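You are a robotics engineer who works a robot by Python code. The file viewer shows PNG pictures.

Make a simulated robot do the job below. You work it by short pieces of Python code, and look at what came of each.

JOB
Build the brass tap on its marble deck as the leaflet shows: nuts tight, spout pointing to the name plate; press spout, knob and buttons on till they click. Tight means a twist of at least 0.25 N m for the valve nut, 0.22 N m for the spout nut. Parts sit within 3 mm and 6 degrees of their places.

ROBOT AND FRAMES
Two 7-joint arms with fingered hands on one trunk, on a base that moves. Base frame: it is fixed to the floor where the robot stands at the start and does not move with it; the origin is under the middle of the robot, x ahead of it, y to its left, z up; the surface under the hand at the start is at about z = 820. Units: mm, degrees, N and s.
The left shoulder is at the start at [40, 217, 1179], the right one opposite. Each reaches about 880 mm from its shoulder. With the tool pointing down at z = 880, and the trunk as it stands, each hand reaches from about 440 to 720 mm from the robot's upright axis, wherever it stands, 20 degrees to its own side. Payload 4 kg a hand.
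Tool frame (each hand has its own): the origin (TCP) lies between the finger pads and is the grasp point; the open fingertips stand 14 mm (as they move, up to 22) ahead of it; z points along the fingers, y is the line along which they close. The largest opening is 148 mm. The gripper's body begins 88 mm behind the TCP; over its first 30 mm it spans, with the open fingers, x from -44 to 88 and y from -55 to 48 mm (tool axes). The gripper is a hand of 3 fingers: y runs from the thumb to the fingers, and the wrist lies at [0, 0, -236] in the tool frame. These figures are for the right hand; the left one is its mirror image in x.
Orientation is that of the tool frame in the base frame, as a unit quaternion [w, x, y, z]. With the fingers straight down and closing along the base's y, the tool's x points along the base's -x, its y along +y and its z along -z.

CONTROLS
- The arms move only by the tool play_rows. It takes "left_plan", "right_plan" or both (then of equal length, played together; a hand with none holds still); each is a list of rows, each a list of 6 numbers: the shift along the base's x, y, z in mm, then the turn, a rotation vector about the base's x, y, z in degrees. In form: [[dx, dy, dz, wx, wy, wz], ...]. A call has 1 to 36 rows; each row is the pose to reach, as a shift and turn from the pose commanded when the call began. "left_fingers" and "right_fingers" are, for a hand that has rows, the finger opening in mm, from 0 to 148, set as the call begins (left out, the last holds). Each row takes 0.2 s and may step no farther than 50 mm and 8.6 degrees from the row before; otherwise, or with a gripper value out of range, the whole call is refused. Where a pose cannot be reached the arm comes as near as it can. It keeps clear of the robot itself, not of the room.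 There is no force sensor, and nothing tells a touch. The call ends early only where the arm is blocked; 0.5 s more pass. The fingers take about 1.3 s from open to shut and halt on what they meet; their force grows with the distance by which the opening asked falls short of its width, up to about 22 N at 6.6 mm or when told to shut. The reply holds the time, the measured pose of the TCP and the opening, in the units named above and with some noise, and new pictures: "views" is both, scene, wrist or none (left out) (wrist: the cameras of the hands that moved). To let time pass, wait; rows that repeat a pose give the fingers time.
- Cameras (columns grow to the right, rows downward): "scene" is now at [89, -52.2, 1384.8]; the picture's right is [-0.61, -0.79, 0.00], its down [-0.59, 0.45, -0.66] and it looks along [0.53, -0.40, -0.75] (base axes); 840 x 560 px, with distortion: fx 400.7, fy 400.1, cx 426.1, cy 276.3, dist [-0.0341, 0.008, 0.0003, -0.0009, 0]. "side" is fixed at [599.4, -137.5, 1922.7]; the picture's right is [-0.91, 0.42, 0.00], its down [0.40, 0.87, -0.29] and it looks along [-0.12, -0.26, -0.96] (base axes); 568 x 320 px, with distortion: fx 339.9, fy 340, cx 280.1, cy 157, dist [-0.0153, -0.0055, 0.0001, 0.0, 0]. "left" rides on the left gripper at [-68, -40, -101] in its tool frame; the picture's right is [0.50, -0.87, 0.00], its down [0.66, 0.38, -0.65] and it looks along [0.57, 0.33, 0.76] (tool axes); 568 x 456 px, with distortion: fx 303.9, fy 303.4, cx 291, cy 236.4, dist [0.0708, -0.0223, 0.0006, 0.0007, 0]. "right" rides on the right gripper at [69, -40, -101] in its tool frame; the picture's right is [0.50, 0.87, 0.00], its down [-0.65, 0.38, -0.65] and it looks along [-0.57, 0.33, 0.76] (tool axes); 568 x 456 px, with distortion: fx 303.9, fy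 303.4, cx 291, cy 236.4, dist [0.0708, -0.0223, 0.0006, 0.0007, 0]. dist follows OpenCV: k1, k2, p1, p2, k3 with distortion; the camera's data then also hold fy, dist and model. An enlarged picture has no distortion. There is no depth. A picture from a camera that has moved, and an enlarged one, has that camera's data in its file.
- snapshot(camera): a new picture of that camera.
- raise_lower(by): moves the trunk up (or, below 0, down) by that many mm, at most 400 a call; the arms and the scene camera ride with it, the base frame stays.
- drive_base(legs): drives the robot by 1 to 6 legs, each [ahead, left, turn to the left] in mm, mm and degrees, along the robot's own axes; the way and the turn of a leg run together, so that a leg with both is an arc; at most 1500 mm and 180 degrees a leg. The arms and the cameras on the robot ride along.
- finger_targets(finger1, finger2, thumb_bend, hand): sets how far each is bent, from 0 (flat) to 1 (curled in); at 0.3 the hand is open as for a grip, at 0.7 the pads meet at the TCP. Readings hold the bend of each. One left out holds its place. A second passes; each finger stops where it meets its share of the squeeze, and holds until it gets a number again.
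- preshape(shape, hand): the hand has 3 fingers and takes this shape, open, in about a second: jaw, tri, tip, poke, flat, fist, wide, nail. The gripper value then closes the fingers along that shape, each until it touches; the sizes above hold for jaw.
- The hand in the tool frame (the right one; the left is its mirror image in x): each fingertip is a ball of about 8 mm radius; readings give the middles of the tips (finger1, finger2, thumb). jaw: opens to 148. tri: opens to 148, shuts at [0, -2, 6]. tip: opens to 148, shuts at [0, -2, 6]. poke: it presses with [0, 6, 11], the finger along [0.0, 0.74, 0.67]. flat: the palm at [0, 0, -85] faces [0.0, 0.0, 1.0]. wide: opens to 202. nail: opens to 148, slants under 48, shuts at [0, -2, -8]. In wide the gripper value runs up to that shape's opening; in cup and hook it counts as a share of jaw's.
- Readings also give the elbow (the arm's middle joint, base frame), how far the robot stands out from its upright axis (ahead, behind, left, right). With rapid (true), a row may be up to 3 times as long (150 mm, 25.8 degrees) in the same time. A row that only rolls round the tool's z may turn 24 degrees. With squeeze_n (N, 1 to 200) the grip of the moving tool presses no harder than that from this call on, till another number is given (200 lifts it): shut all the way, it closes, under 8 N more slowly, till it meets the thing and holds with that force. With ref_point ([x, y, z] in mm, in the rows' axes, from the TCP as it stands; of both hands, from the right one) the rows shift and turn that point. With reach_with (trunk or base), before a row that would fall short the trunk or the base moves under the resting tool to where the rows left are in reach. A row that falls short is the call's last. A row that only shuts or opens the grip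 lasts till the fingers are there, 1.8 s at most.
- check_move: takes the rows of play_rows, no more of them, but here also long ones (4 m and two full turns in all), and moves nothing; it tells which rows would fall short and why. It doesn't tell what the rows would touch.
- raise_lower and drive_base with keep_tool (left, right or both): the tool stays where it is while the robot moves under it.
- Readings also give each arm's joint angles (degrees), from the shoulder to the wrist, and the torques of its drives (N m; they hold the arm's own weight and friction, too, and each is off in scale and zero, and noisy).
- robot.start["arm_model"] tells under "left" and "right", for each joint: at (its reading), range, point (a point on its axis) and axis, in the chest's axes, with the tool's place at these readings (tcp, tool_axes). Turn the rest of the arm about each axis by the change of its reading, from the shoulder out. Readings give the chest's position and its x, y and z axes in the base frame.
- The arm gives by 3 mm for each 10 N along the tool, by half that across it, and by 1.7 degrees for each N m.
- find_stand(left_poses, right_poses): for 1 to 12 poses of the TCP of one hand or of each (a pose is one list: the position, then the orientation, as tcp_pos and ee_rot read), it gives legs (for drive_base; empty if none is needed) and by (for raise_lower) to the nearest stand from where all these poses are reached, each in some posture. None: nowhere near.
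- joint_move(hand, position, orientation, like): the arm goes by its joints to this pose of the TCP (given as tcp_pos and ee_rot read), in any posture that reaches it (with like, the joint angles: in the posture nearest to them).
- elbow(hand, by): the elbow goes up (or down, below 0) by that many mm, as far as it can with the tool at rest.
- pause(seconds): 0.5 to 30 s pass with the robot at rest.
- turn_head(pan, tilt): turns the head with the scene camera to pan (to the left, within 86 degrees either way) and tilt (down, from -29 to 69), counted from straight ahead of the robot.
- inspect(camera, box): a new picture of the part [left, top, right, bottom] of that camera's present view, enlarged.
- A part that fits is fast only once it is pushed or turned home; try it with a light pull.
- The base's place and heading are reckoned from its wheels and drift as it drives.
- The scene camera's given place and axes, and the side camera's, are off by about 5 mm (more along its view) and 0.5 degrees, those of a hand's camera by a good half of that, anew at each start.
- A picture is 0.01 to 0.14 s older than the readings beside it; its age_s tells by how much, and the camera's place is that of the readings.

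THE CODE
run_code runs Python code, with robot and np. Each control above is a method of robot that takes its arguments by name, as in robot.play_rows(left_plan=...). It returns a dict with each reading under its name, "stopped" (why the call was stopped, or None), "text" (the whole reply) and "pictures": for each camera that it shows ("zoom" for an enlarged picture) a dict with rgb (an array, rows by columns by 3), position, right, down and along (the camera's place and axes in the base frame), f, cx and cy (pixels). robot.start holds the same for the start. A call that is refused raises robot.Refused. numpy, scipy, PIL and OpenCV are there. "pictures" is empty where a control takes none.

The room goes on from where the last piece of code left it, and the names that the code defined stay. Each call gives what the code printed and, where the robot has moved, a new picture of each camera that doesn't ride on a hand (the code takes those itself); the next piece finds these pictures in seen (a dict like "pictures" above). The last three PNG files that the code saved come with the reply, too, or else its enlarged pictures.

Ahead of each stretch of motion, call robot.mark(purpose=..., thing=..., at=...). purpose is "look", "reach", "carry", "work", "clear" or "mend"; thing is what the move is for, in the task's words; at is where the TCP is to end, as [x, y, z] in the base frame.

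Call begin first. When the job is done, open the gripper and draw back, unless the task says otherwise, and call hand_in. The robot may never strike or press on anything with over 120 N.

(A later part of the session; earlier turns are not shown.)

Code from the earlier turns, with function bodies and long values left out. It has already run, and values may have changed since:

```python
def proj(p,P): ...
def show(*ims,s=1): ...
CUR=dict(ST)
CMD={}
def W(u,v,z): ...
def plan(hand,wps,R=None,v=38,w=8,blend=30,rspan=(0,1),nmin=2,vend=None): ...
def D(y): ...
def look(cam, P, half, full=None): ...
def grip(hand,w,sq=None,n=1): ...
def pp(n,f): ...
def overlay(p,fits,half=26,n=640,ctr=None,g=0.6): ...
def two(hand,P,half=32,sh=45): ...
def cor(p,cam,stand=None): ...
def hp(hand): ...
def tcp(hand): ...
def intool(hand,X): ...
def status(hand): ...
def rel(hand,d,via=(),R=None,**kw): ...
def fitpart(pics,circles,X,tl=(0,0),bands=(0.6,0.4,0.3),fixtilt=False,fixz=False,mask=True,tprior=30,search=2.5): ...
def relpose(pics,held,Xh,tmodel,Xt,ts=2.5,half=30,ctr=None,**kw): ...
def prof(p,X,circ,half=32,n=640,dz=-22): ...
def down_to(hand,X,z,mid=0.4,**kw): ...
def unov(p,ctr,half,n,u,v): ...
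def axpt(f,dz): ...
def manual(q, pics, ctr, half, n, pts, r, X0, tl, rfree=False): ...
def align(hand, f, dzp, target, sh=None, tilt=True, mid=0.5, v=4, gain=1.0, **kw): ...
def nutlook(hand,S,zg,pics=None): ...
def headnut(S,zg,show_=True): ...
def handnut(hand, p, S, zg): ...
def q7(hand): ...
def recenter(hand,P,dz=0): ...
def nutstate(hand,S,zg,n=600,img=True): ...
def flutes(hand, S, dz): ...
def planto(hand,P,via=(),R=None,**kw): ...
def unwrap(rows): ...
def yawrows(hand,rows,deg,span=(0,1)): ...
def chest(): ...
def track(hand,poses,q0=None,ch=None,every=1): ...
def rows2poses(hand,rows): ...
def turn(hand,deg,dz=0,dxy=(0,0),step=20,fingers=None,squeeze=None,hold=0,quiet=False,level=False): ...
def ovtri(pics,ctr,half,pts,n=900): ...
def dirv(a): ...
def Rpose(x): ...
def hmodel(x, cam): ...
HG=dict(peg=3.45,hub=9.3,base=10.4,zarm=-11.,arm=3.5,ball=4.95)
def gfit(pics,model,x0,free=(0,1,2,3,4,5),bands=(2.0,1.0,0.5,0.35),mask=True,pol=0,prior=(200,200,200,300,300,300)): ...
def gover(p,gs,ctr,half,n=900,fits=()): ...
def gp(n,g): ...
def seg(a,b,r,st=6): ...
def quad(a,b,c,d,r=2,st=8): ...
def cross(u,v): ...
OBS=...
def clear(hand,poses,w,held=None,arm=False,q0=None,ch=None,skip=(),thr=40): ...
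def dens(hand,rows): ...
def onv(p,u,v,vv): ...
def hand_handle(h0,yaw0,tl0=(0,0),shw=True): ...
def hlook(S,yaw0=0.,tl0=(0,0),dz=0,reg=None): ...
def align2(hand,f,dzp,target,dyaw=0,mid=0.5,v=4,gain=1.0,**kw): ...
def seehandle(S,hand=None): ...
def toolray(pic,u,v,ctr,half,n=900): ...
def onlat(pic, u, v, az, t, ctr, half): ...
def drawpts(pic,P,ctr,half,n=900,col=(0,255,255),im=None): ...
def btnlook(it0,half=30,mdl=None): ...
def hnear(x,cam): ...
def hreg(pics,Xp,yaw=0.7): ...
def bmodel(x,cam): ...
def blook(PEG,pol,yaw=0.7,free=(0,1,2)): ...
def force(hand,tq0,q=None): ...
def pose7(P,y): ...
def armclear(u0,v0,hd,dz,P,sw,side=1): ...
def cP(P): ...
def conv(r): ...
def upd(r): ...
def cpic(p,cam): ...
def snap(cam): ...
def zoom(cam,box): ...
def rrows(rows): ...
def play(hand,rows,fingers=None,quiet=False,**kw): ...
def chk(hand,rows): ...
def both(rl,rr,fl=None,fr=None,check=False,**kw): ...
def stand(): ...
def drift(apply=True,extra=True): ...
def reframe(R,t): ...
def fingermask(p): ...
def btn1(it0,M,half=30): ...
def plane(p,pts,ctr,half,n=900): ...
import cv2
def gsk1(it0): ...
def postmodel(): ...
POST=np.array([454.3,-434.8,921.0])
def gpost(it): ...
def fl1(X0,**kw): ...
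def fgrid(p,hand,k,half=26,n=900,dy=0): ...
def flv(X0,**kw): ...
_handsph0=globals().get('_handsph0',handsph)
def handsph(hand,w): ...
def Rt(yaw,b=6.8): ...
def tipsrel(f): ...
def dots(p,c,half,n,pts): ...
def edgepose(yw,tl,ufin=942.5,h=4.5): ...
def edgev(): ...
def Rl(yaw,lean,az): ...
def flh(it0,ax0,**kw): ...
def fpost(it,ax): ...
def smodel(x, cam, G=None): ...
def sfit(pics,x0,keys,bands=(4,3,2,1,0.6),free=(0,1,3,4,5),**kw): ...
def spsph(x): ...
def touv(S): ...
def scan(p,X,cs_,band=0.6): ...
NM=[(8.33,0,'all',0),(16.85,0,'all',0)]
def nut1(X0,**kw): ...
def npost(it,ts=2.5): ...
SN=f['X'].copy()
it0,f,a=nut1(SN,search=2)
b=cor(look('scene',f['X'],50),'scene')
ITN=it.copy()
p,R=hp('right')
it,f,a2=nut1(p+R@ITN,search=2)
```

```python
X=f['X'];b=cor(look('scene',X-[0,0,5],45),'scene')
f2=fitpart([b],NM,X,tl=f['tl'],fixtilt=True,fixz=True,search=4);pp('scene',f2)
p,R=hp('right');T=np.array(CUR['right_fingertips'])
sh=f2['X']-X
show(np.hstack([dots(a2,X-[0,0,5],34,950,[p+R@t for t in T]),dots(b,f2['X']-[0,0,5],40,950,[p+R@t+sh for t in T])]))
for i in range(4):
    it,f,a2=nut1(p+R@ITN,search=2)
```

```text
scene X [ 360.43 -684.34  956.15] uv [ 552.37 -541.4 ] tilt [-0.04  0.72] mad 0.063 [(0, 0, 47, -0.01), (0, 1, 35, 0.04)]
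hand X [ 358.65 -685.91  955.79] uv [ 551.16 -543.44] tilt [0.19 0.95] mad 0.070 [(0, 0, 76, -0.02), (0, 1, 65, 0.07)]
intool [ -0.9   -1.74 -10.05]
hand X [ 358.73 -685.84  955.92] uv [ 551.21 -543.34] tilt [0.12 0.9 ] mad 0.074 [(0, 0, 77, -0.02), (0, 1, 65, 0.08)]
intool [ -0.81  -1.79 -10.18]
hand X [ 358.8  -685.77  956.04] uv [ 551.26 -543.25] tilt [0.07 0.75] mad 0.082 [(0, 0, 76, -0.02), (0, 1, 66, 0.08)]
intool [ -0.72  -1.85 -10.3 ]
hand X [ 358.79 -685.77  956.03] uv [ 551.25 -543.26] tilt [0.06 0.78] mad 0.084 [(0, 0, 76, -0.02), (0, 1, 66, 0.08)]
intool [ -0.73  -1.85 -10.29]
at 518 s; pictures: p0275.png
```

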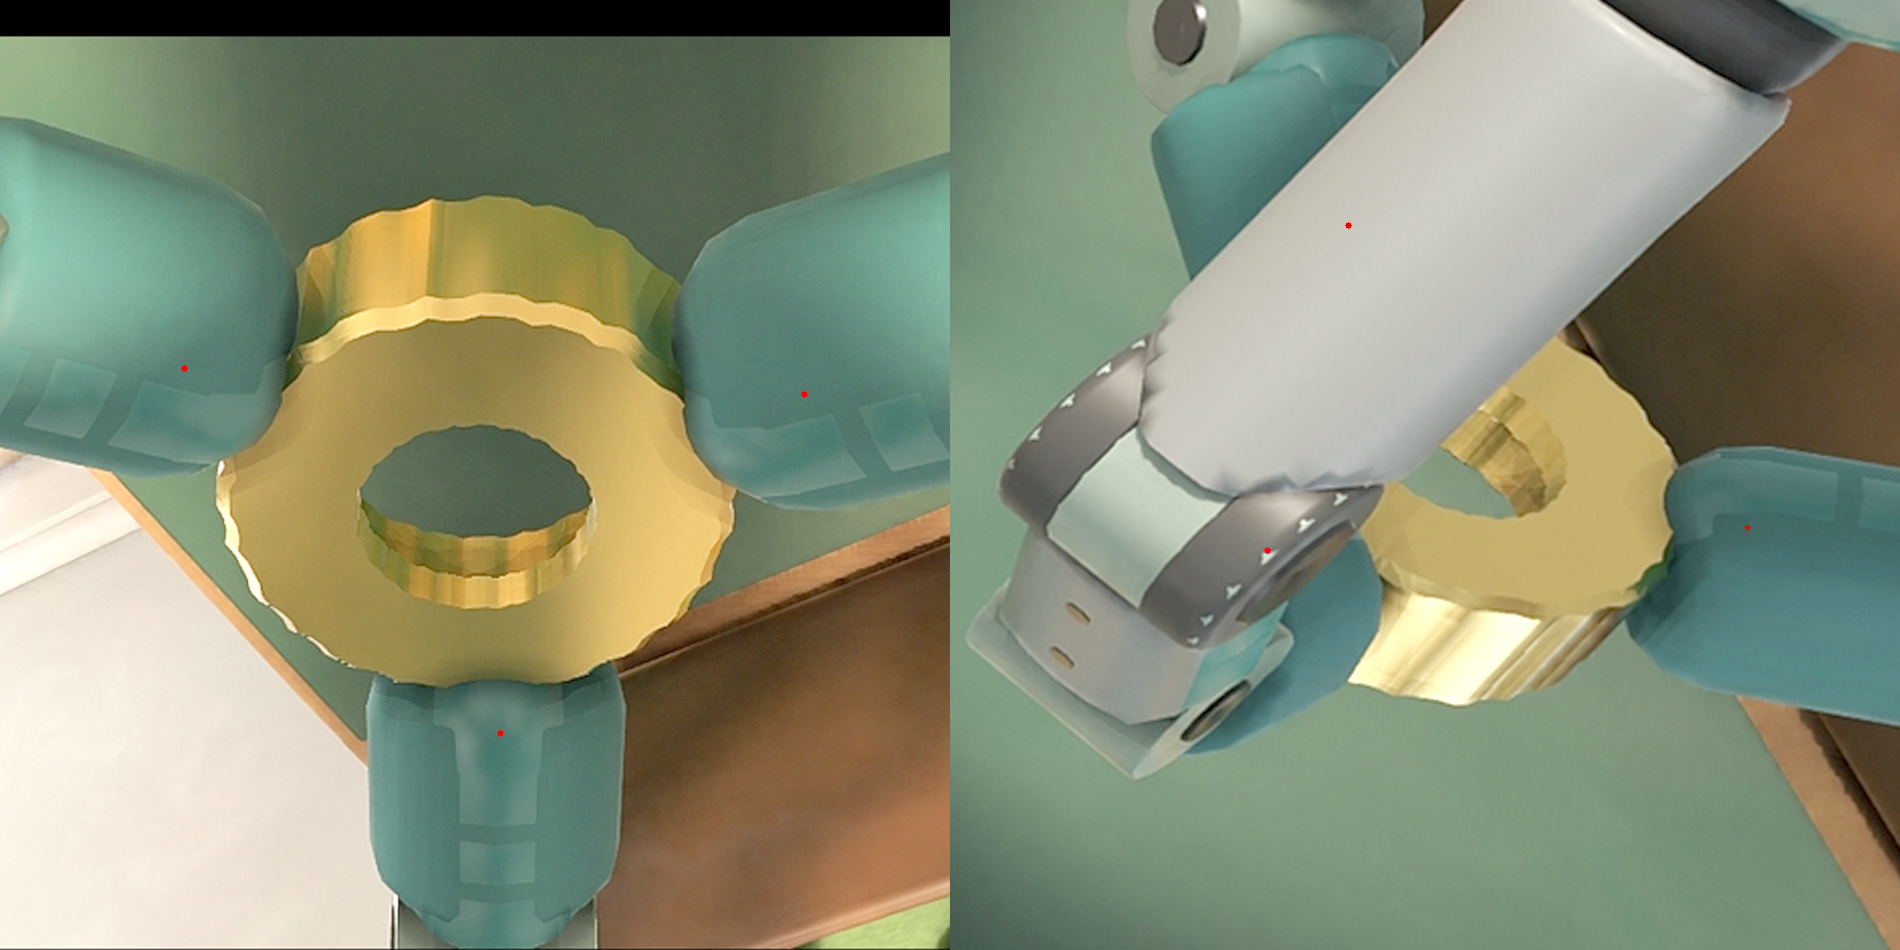

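```python
ITN=np.array([-0.75,-1.83,-10.3]);PO=np.r_[452.8,-436.8,921.]
R=hp('right')[1];Pn=np.r_[PO[:2],939.5]-R@ITN
rows=planto('right',Pn,via=[W(558,-430,951),W(562,-320,951),np.r_[Pn[:2],945]],v=20,blend=30)
print(len(rows));play('right',rows)
f,f2,pics,c=npost(ITN)
PM=[(20.05,-43.5,(0,110),0)]
g=fitpart([pics[0]],PM,PO,fixtilt=True,fixz=True,search=3);pp('flange',g)
g2=fitpart([pics[1]],PM,PO,fixtilt=True,fixz=True,search=3);pp('flange',g2)
g['circles']=g2['circles']=[(20.05,-43.5),(8,-1.5),(8,-34),(12,-34)]
show(np.hstack([overlay(pics[0],[f,g],ctr=c,half=42,n=900),overlay(pics[1],[f2,g2],ctr=c,half=44,n=900)]))
```

```text
17
t=521.6 right p=[ 453.66 -438.96  929.5 ] lag=[ 0.93 -0.43  1.01] yaw'=-150.0 tilt=[-0.17  0.15] w=32.2 q=[ 104.   14.  -91.  113. -110.  105.  -64.] elbow_uv=[ 525. -557. 1177.]
   tips=[[19.3, 11.4, -10.0], [-18.8, 11.0, -9.9], [0.2, -24.5, -9.2]] tq=[23.44, 1.29, 5.68, -1.31, -0.03, -0.1, 0.0]
nut X [ 453.21 -436.78  940.74] uv [ 565.03 -277.32] tilt [-0.58  0.11] mad 0.073 [(0, 0, 89, -0.03), (0, 1, 70, 0.05)]
intool [ -0.01  -2.27 -11.23]
nut scene X [ 453.76 -435.28  940.74] uv [ 565.1  -275.73] tilt [-0.58  0.11] mad 0.078 [(0, 0, 78, -0.02), (0, 1, 65, 0.03)]
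flange X [ 451.85 -437.15  921.  ] uv [ 563.85 -278.09] tilt [0. 0.] mad 0.005 [(0, 0, 53, -0.0)]
flange X [ 454.21 -435.53  921.  ] uv [ 565.61 -275.83] tilt [0. 0.] mad 0.042 [(0, 0, 47, -0.01)]
at 522 s; pictures: scene, side, p0276.png
```

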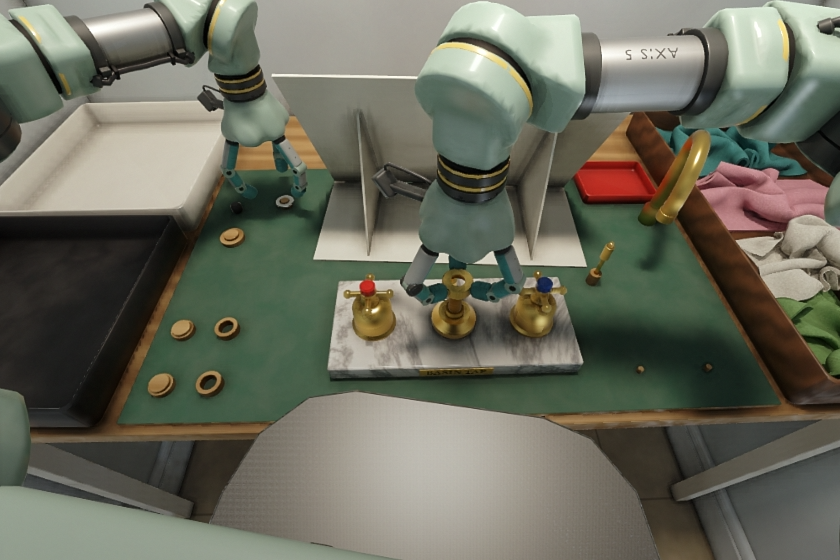

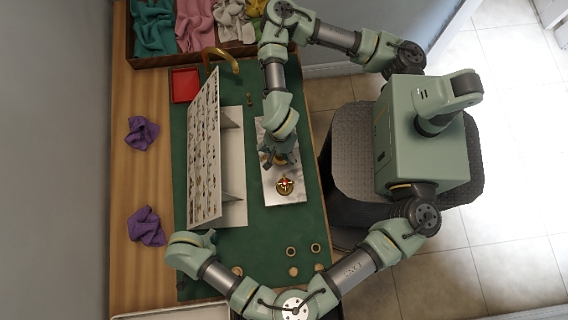

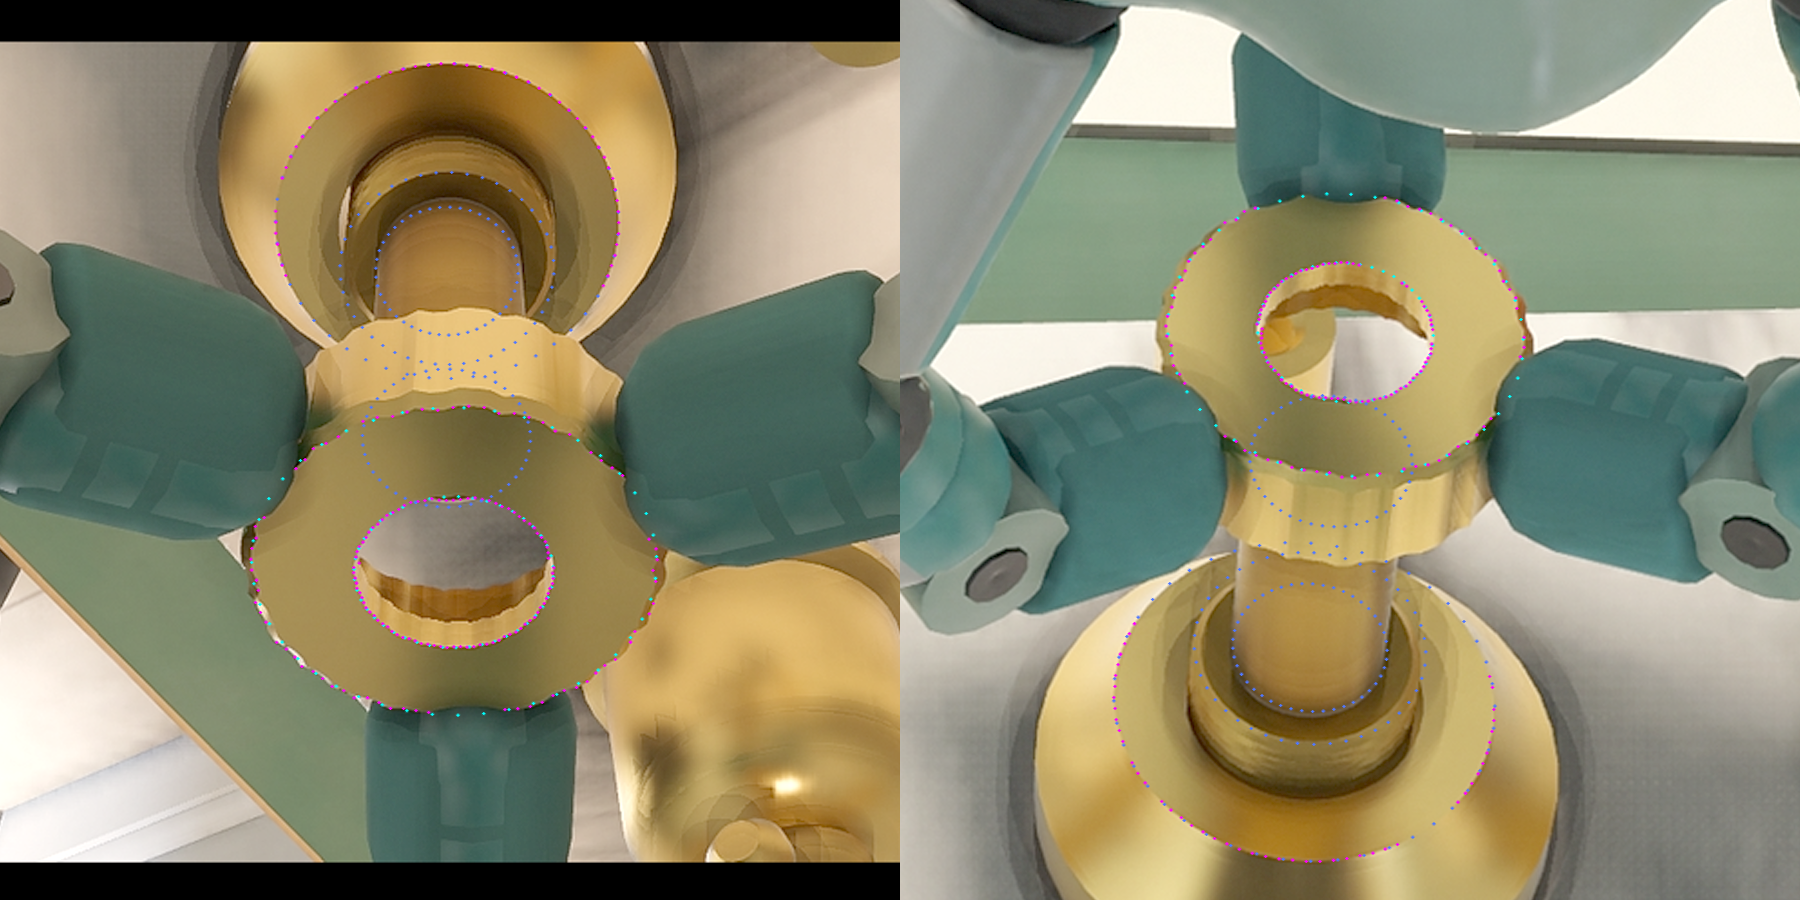

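```python
ITN=np.array([-0.3,-2.1,-10.9])
rel('right',[-0.7,0.5,-15.5],via=[[-0.7,0.5,-5]],v=4,blend=3)
f,f2,pics,c=npost(ITN)
g=fitpart([pics[0]],[(6.5,0,(180,50),0)],np.r_[f['X'][:2],921],fixtilt=True,fixz=True,search=2);pp('post',g)
g2=fitpart([pics[1]],[(6.5,0,(180,50),0)],np.r_[f2['X'][:2],921],fixtilt=True,fixz=True,search=2);pp('post',g2)
c=f['X']-[0,0,8]
show(np.hstack([overlay(pics[0],[f,g],ctr=c,half=26,n=900),overlay(pics[1],[f2,g2],ctr=c,half=26,n=900)]))
```

```text
t=523.8 right p=[ 453.35 -437.44  913.17] lag=[ 1.93 -1.63 -1.09] yaw'=-150.0 tilt=[-0.05  0.26] w=32.2 q=[ 102.   14.  -92.  114. -111.  104.  -63.] elbow_uv=[ 528. -555. 1164.]
   tips=[[19.3, 11.4, -10.0], [-18.8, 11.0, -9.9], [0.2, -24.5, -9.2]] tq=[23.4, 1.23, 5.66, -1.33, -0.06, -0.09, 0.0]
nut X [ 452.61 -435.6   923.92] uv [ 564.1  -276.38] tilt [-0.8   0.83] mad 0.092 [(0, 0, 73, -0.03), (0, 1, 70, 0.04)]
intool [ -0.33  -2.01 -10.73]
nut scene X [ 452.98 -435.46  923.92] uv [ 564.41 -276.14] tilt [-0.8   0.83] mad 0.096 [(0, 0, 85, -0.09), (0, 1, 53, -0.01)]
post X [ 453.48 -435.72  921.  ] uv [ 564.97 -276.24] tilt [0. 0.] mad 0.045 [(0, 0, 25, -0.01)]
post X [ 454.6 -435.9  921. ] uv [ 566.09 -276.06] tilt [0. 0.] mad 0.032 [(0, 0, 25, -0.01)]
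at 524 s; pictures: scene, side, p0277.png
```

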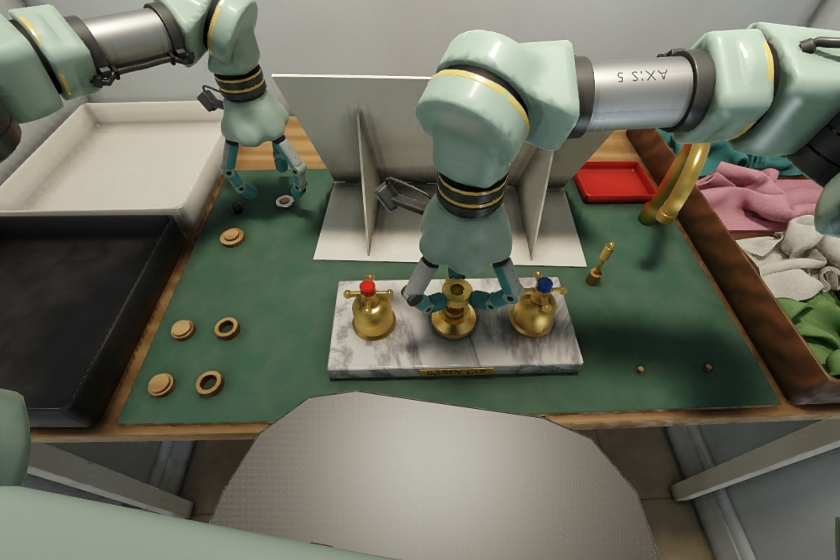

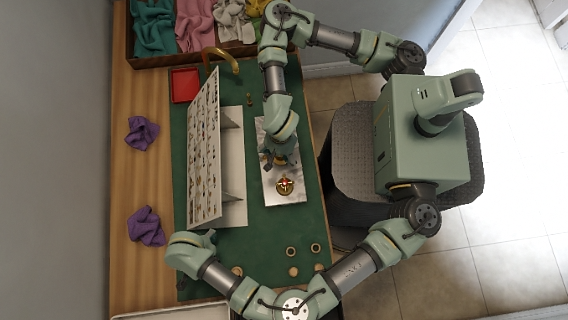

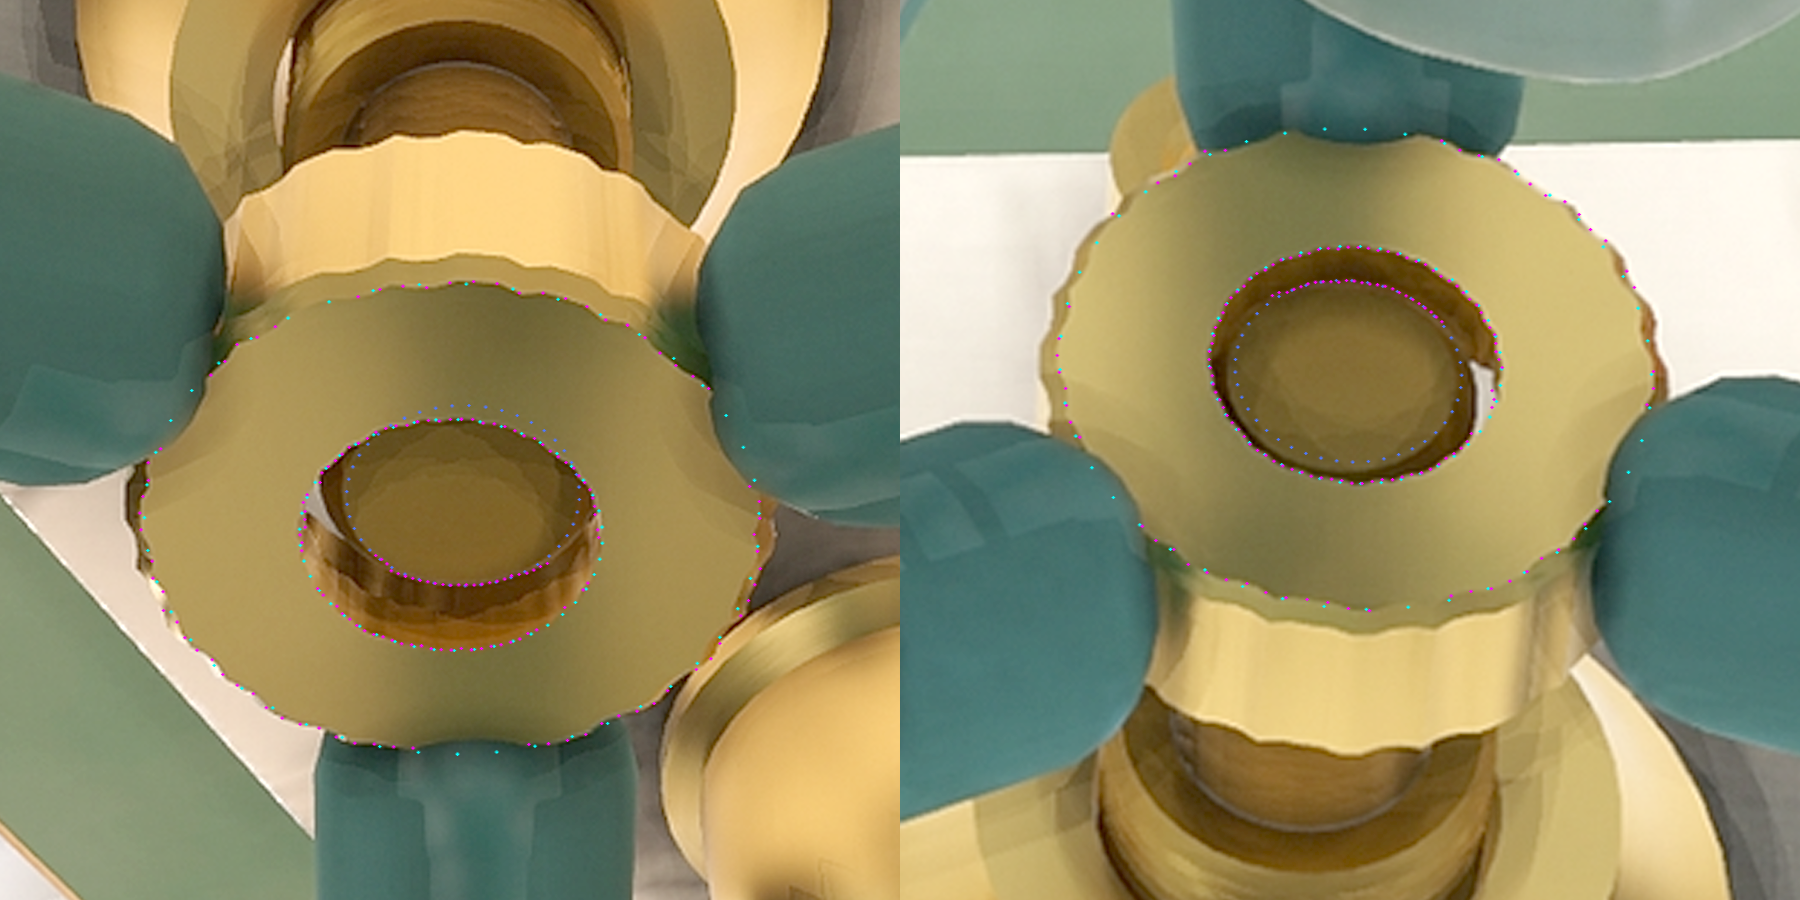

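```python
robot.mark(purpose='carry',thing='spout nut',at=[454.3,-437.4,890])
tq0=np.array(CUR['right_joint torques'])
rel('right',[1.0,-0.1,-23.0],via=[[1.0,-0.1,-1.5]],v=4,blend=2)
print('force',force('right',tq0).round(1))
f,f2,pics,c=npost(ITN)
c=f['X']-[0,0,8]
g=dict(X=np.r_[f['X'][:2],921],tl=np.zeros(2),circles=[(6.5,0),(20.05,-43.5)]);g2=dict(g,X=np.r_[f2['X'][:2],921])
show(np.hstack([overlay(pics[0],[f,g],ctr=c,half=36,n=900),overlay(pics[1],[f2,g2],ctr=c,half=36,n=900)]))
```

```text
t=525.6 right p=[ 453.03 -438.51  890.37] lag=[ 1.03 -0.63  0.01] yaw'=-149.8 tilt=[-0.11  0.21] w=30.2 q=[ 100.   14.  -94.  115. -113.  102.  -62.] elbow_uv=[ 531. -557. 1152.]
   tips=[[17.6, 11.3, -8.1], [-17.0, 10.7, -8.9], [0.7, -23.3, -9.2]] tq=[23.12, 1.0, 5.43, -0.67, 0.17, 0.01, 0.0]
force [ 1.  -0.3  0.6]
nut X [ 453.37 -435.72  901.23] uv [ 564.86 -276.27] tilt [-2.51 -1.98] mad 0.104 [(0, 0, 40, 0.01), (0, 1, 56, -0.01)]
intool [  0.92  -2.7  -10.85]
nut scene X [ 453.15 -435.05  901.23] uv [ 564.45 -275.7 ] tilt [-2.51 -1.98] mad 0.101 [(0, 0, 69, 0.0), (0, 1, 45, -0.15)]
at 526 s; pictures: scene, side, p0278.png
```

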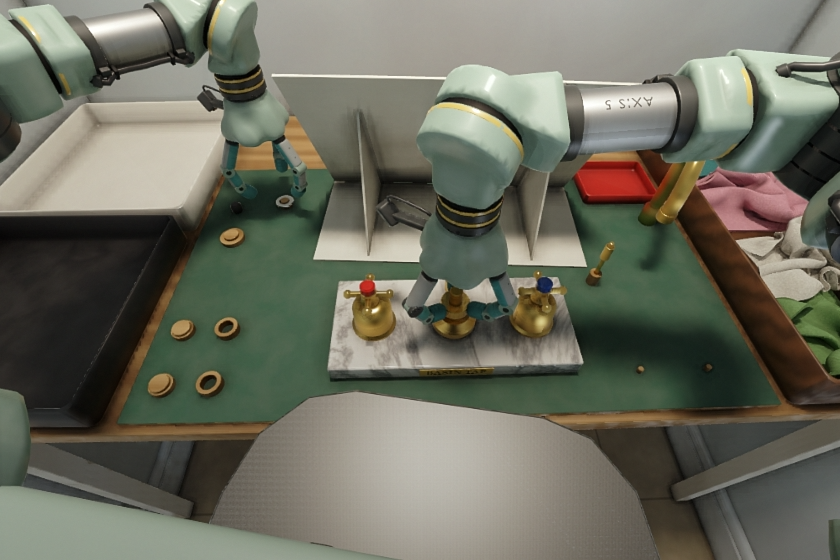

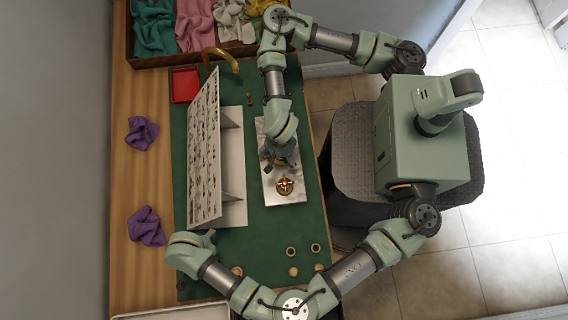

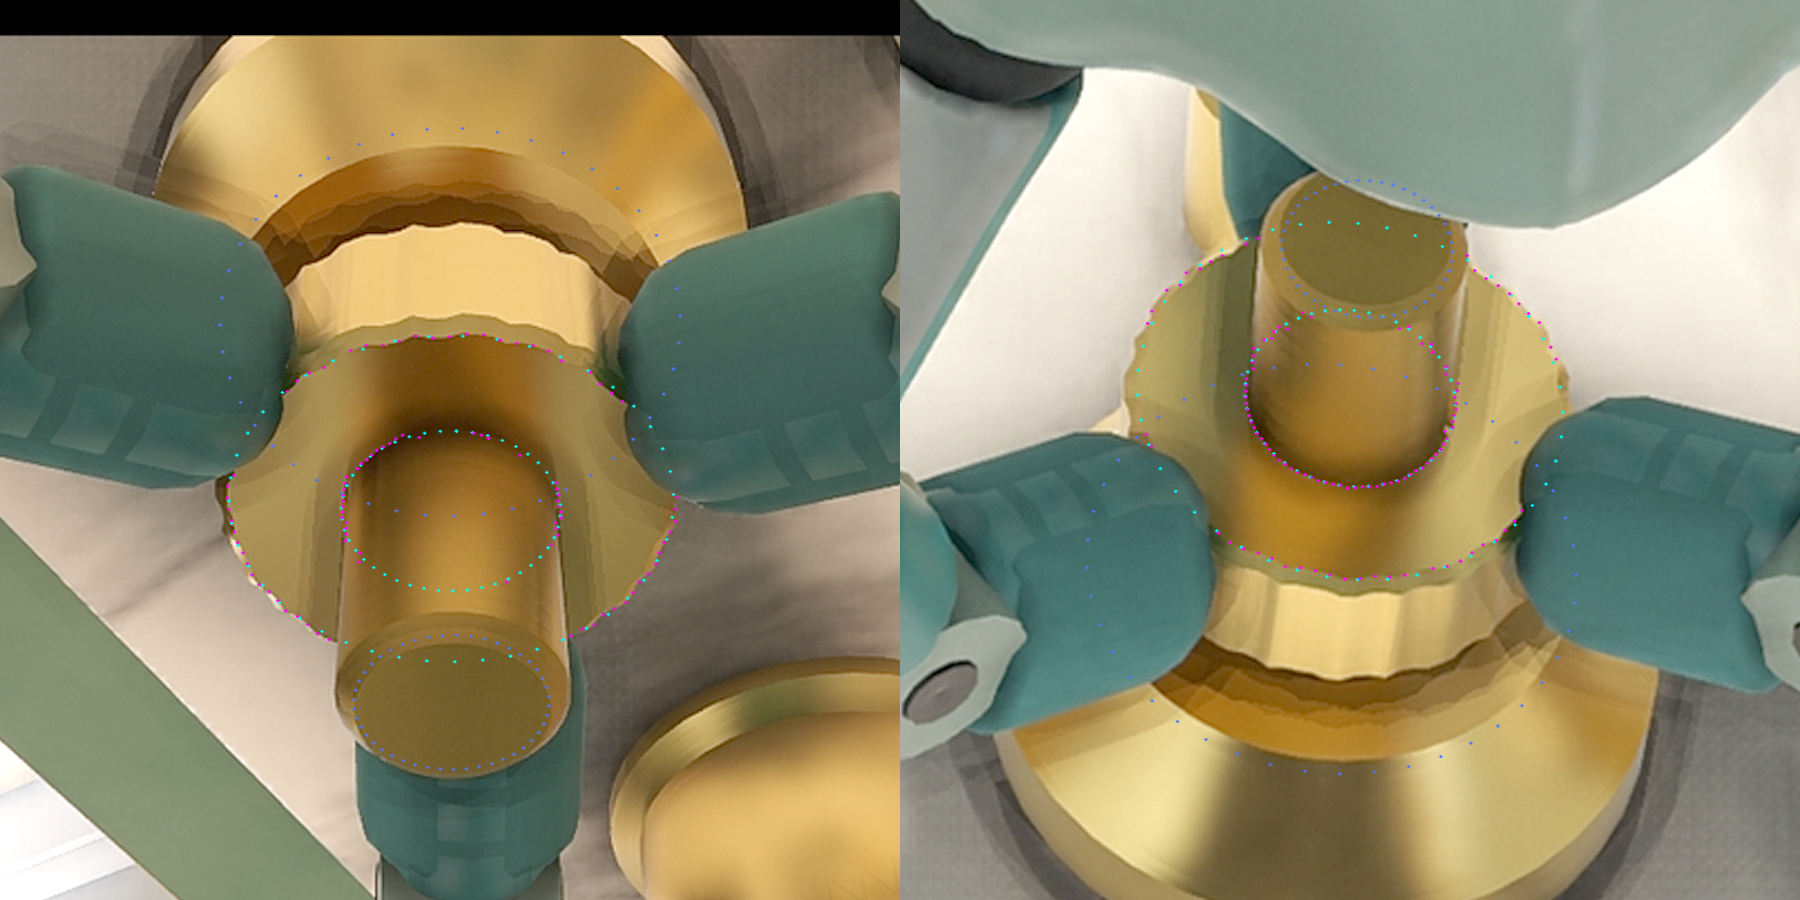

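```python
robot.mark(purpose='clear',thing='spout nut',at=[453.3,-436.5,948])
rows=np.r_[np.zeros((2,6)),plan('right',[CMD['right'][0]+[0.3,1.5,58]],v=22)]
play('right',rows,43)
upd(robot.preshape(shape='jaw',hand='right'));status('right')
X0=np.r_[453.3,-435.7,900.]
pics,raw=two('right',X0,half=45,sh=45)
NM2=[(8.33,0,(0,80),0),(16.85,0,(0,140),0)]
f=fitpart([pics[0]],NM2,X0,search=3,fixtilt=True);pp('nut hand',f)
f2=fitpart([pics[1]],NM2,X0,search=3,fixtilt=True);pp('nut scene',f2)
f3=fitpart(pics,NM2,f['X'],search=2);pp('nut both',f3)
g=fitpart(pics,[(6.5,0,'all',0)],np.r_[f3['X'][:2],921],fixtilt=True,search=2);pp('post both',g)
g2=fitpart(pics,[(20.05,0,(0,80),0)],np.r_[f3['X'][:2],877],fixtilt=True,search=2);pp('flange both',g2)
show(np.hstack([overlay(p,[f3,g,g2],ctr=X0,half=36,n=900) for p in pics]))
```

```text
t=528.0 right p=[ 454.43 -436.46  949.06] lag=[ 0.43 -1.13  0.01] yaw'=-150.0 tilt=[-0.14  0.16] w=41.9 q=[ 106.   14.  -90.  112. -107.  106.  -66.] elbow_uv=[ 521. -555. 1190.]
   tips=[[25.7, 14.4, -8.3], [-25.7, 14.5, -8.2], [0.2, -29.1, -7.9]] tq=[24.1, 1.08, 5.5, -2.16, 0.06, 0.01, -0.1]
t=528.9 right p=[ 454.48 -436.95  949.18] lag=[ 0.53 -1.63  0.11] yaw'=-150.0 tilt=[-0.15  0.14] w=137.5 q=[ 107.   14.  -90.  112. -107.  106.  -66.] elbow_uv=[ 524. -555. 1191.]
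   tips=[[68.9, 39.6, 5.8], [-69.9, 40.0, 6.6], [-0.1, -79.3, 6.6]] tq=[23.17, 1.32, 5.45, -1.82, -0.01, -0.04, -0.04]
nut hand X [ 454.46 -435.31  900.26] uv [ 565.78 -275.55] tilt [0. 0.] mad 0.127 [(0, 0, 21, 0.07), (0, 1, 52, -0.04)]
nut scene X [ 454.46 -435.5   896.4 ] uv [ 565.84 -275.73] tilt [0. 0.] mad 0.094 [(0, 0, 35, 0.04), (0, 1, 51, -0.05)]
nut both X [ 453.38 -434.99  898.3 ] uv [ 564.65 -275.57] tilt [-0.04  1.32] mad 0.122 [(0, 0, 20, -0.06), (0, 1, 38, 0.03), (1, 0, 33, 0.03), (1, 1, 50, -0.09)]
post both X [ 453.66 -435.81  921.93] uv [ 565.17 -276.26] tilt [0. 0.] mad 0.082 [(0, 0, 75, 0.06), (1, 0, 32, -0.15)]
flange both X [ 452.85 -436.22  878.3 ] uv [ 564.52 -276.9 ] tilt [0. 0.] mad 0.035 [(0, 0, 40, -0.02), (1, 0, 14, -0.07)]
at 529 s; pictures: scene, side, p0279.png
```

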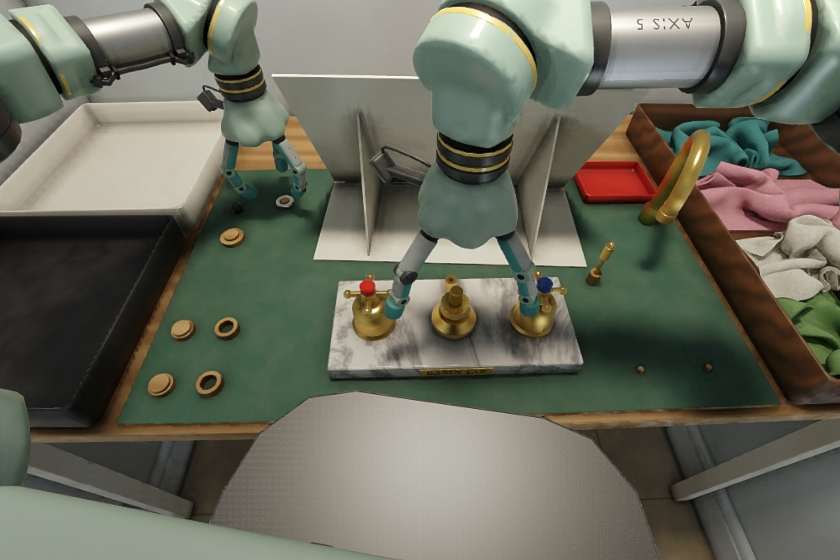

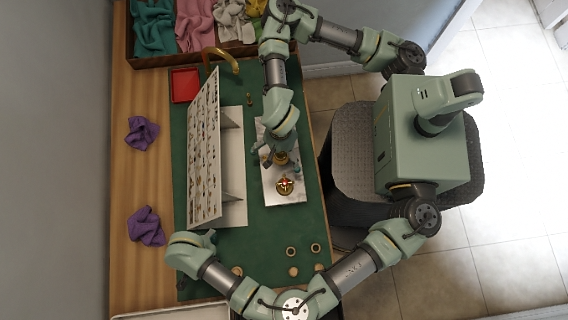

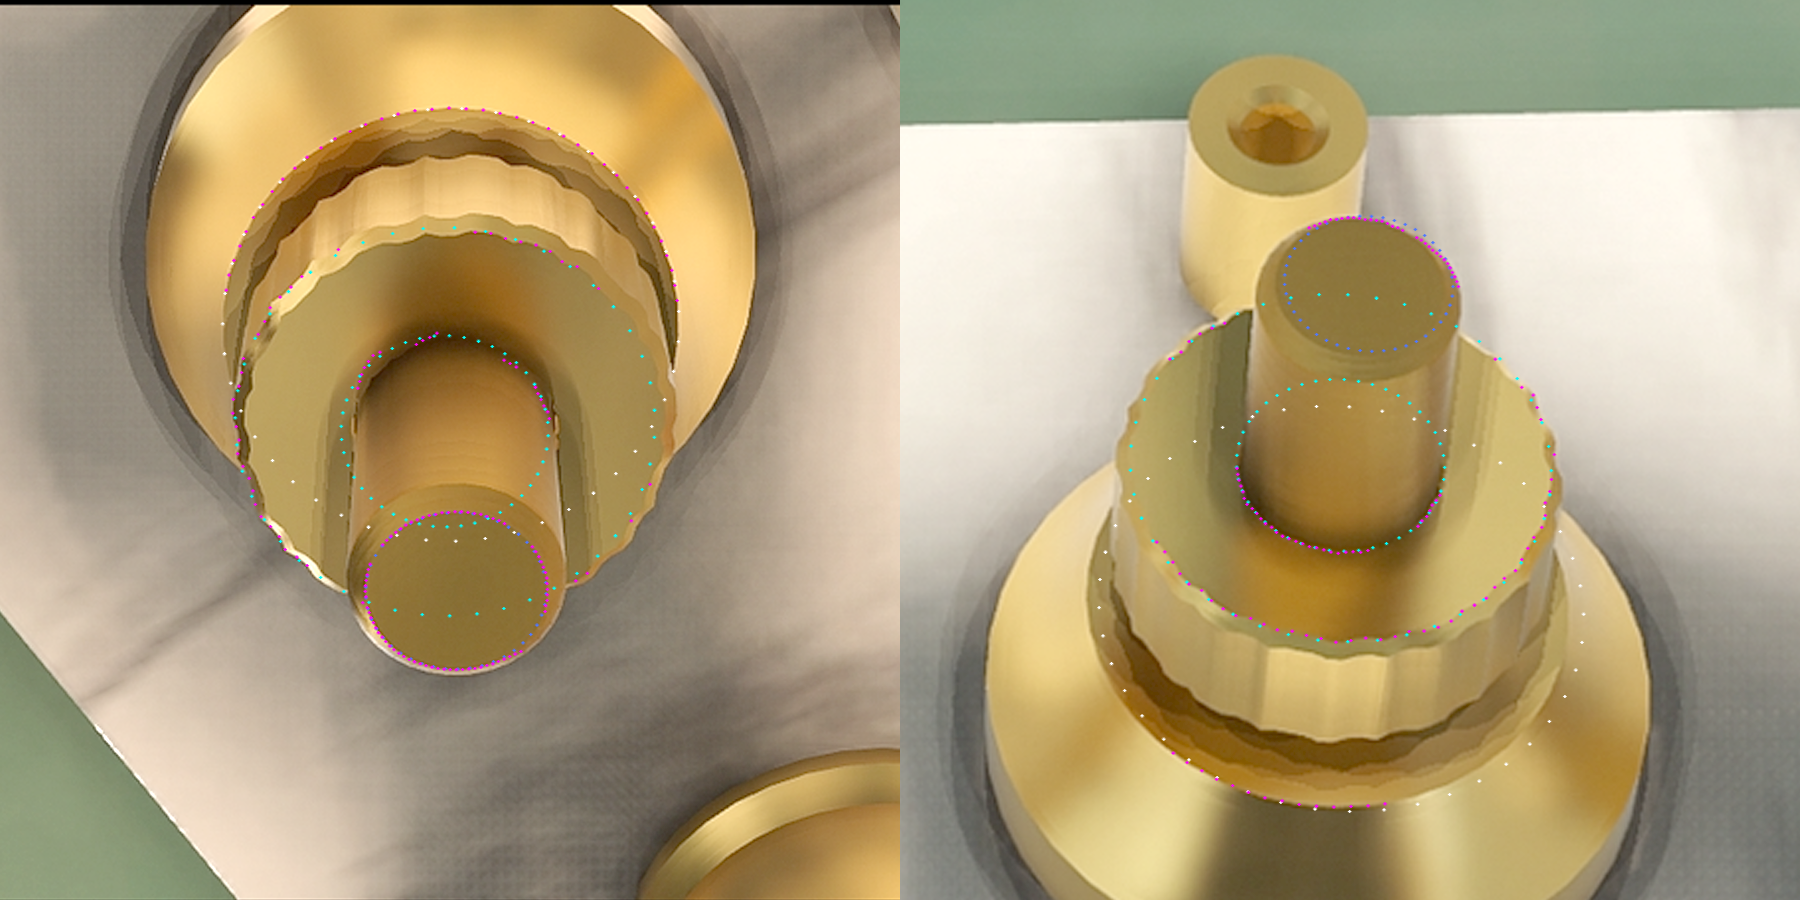

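```python
AXP=np.array([453.3,-436.1,0])
robot.mark(purpose='reach',thing='spout nut',at=[453.3,-436.1,901])
p=tcp('right')
rows=plan('right',[CMD['right'][0]+(AXP+[0,0,901.3]-p)],R=D(310),v=7,w=8.5,rspan=(0.08,1))
rows=np.r_[np.zeros((2,6)),rows]
ps_=rows2poses('right',rows);print(len(rows));track('right',ps_,every=4)
clear('right',ps_[:4],110,skip=('post','flange'));clear('right',ps_[4:],48,skip=('post','flange'),arm=True)
clear('right',[(AXP+[0,0,895],D(y)) for y in range(0,360,10)],48,skip=('post','flange'));chk('right',rows)
```

```text
17
0 [ 566. -278.  949.] [ 106.   15.  -91.  112. -107.  105.  -66.] 0.0 elbow [ 524. -555. 1190.]
4 [ 565. -278.  941.] [ 106.   14.  -92.  113. -107.  104.  -75.] 0.0 elbow [ 525. -554. 1188.]
8 [ 565. -278.  926.] [ 107.   14.  -95.  113. -106.   99. -107.] 0.0 elbow [ 525. -552. 1190.]
12 [ 564. -278.  911.] [ 107.   14.  -99.  114. -105.   95. -138.] 0.0 elbow [ 526. -549. 1191.]
16 [ 564. -278.  901.] [ 107.   13. -101.  114. -105.   92. -160.] 0.0 elbow [ 526. -547. 1192.]
{'valveL': (29.7, 2, [531, -219, 938]), 'valveR': (25.5, 3, [533, -338, 935])}
{'valveL': (8.6, 10, [562, -223, 922]), 'guide': (14.4, 12, [599, -290, 891]), 'valveR': (17.5, 3, [569, -326, 935]), 'deck': (26.8, 12, [558, -241, 891])}
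{'valveL': (4.4, 6, [565, -219, 921]), 'guide': (4.8, 33, [602, -277, 885]), 'valveR': (3.3, 0, [565, -334, 921]), 'deck': (21.0, 1, [530, -264, 885])}
17 every row is in reach
at 529 s; pictures: scene, side
```

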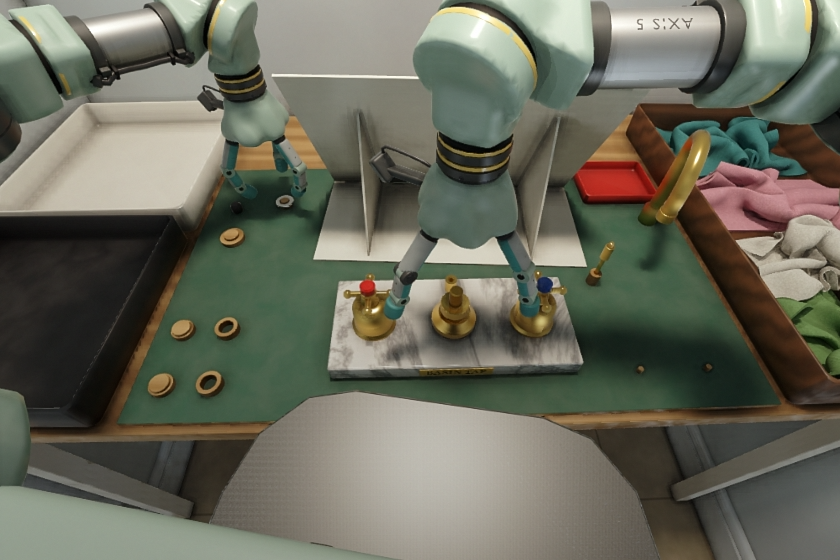

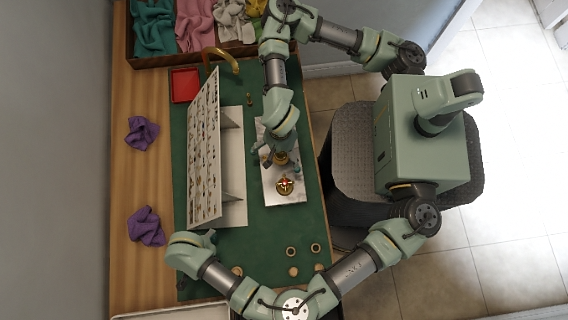

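```python
print(HG)
V=OBS['valveL'];print(V[V[:,2]>905][np.argsort(V[V[:,2]>905][:,1])[:6]])
pl,Rl_=hp('left');b=cor(look('scene',pl+[0,0,25],95),'scene')
H=_handsph0('left',66.2);Hw=H[:,:3]@Rl_.T+pl
c=pl+[0,0,25];n=1100;half=85
im=overlay(b,[],ctr=c,half=half,n=n);c0=proj(b,c);sc=b['f']/((c-b['position'])@b['along']);k=n/2/(half*sc)
for q,r in zip(Hw,H[:,3]):
    if r<12:
        s_=b['f']/((q-b['position'])@b['along']);cv2.circle(im,tuple(int(v) for v in np.round((proj(b,q)-c0)*k+n/2)),int(r*s_*k),(255,0,0),1)
show(im)
```

```text
{'peg': 3.7, 'hub': 9.3, 'base': 10.4, 'zarm': -11.0, 'arm': 3.5, 'ball': 5.15, 'hubin': 8.5}
[[ 566.   -199.5   915.5     5.  ]
 [ 566.   -193.94  915.5     5.  ]
 [ 566.   -188.39  915.5     5.  ]
 [ 566.   -182.83  915.5     5.  ]
 [ 566.   -177.28  915.5     5.  ]
 [ 541.   -174.5   915.5     5.  ]]
at 529 s; pictures: p0280.png
```

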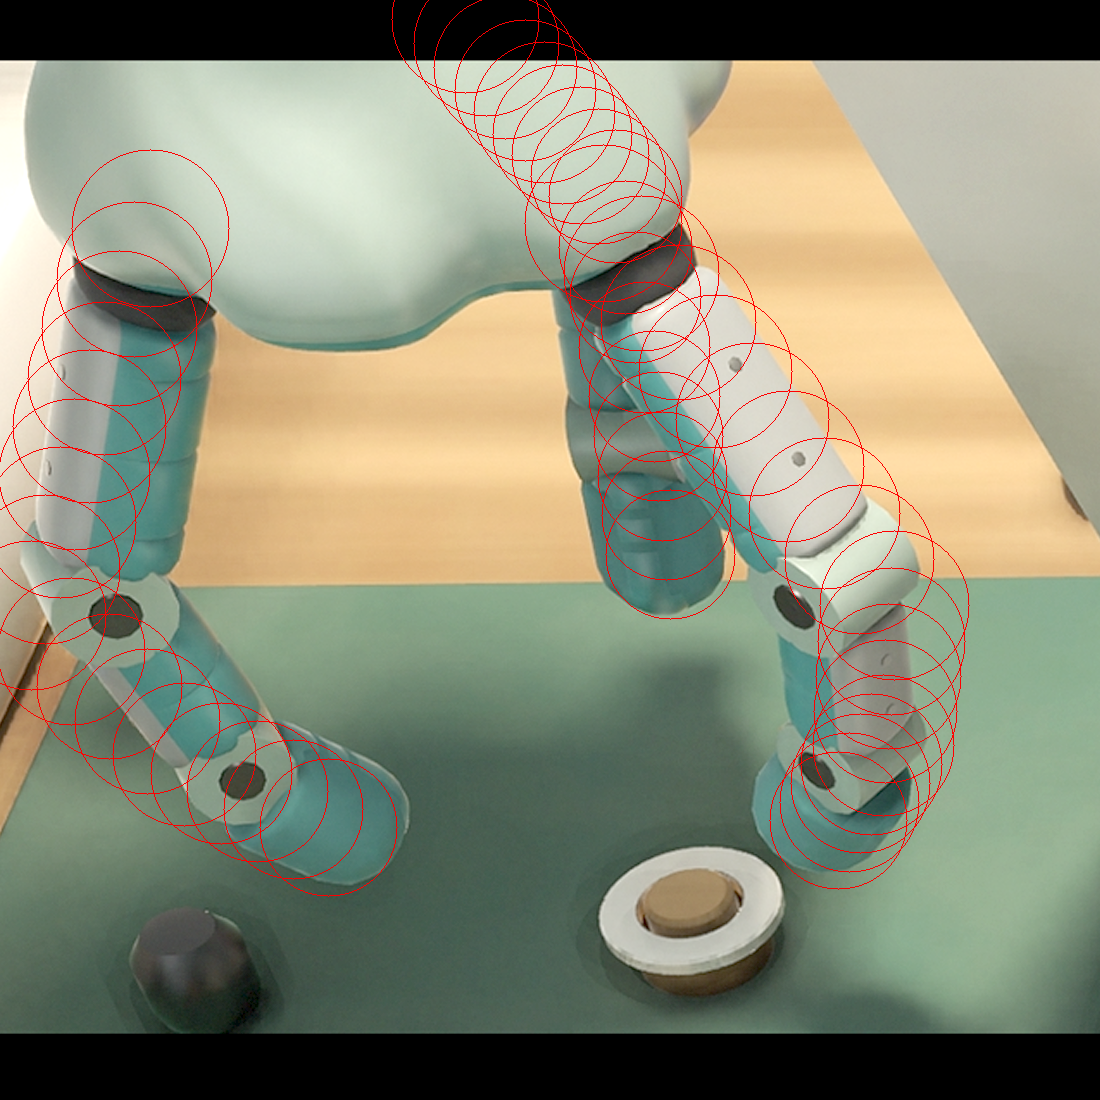

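```python
play('right',rows,45)
X0=np.r_[453.3,-435.7,898.3]
it,f,a=(lambda a:(None,fitpart([a],NM2,X0,search=2,fixtilt=True),a))(cor(look('right',X0,44),'right'));pp('nut',f);print(intool('right',f['X']))
g=fitpart([a],[(6.5,0,'all',0)],np.r_[f['X'][:2],921.5],fixtilt=True,search=2);pp('post',g);print(intool('right',g['X']))
b=cor(look('scene',X0+[0,0,10],120),'scene')
show(np.hstack([overlay(a,[f,g],ctr=X0,half=40,n=900),overlay(b,[],ctr=X0+[0,0,10],half=115,n=900)]))
print(CUR["right joints allow a turn about the tool's z of"])
```

```text
t=535.0 right p=[ 452.56 -433.92  899.91] lag=[-0.68 -0.39 -0.01] yaw'=-50.4 tilt=[-0.42  0.  ] w=43.5 q=[ 107.   13. -100.  114. -105.   93. -159.] elbow_uv=[ 525. -547. 1192.]
   tips=[[26.3, 15.0, 5.5], [-25.8, 15.5, 6.3], [-0.1, -30.3, 6.5]] tq=[23.05, 1.68, 5.09, -1.9, -0.02, -0.04, -0.11]
nut X [ 453.33 -434.77  896.73] uv [ 564.53 -275.38] tilt [0. 0.] mad 0.088 [(0, 0, 32, 0.01), (0, 1, 56, -0.01)]
[-1.09  0.42  3.17]
post X [ 452.23 -433.85  922.29] uv [ 563.21 -274.84] tilt [0. 0.] mad 0.028 [(0, 0, 69, -0.0)]
[  0.24  -0.43 -22.38]
[360.0, -10.0]
at 535 s; pictures: scene, side, p0281.png
```

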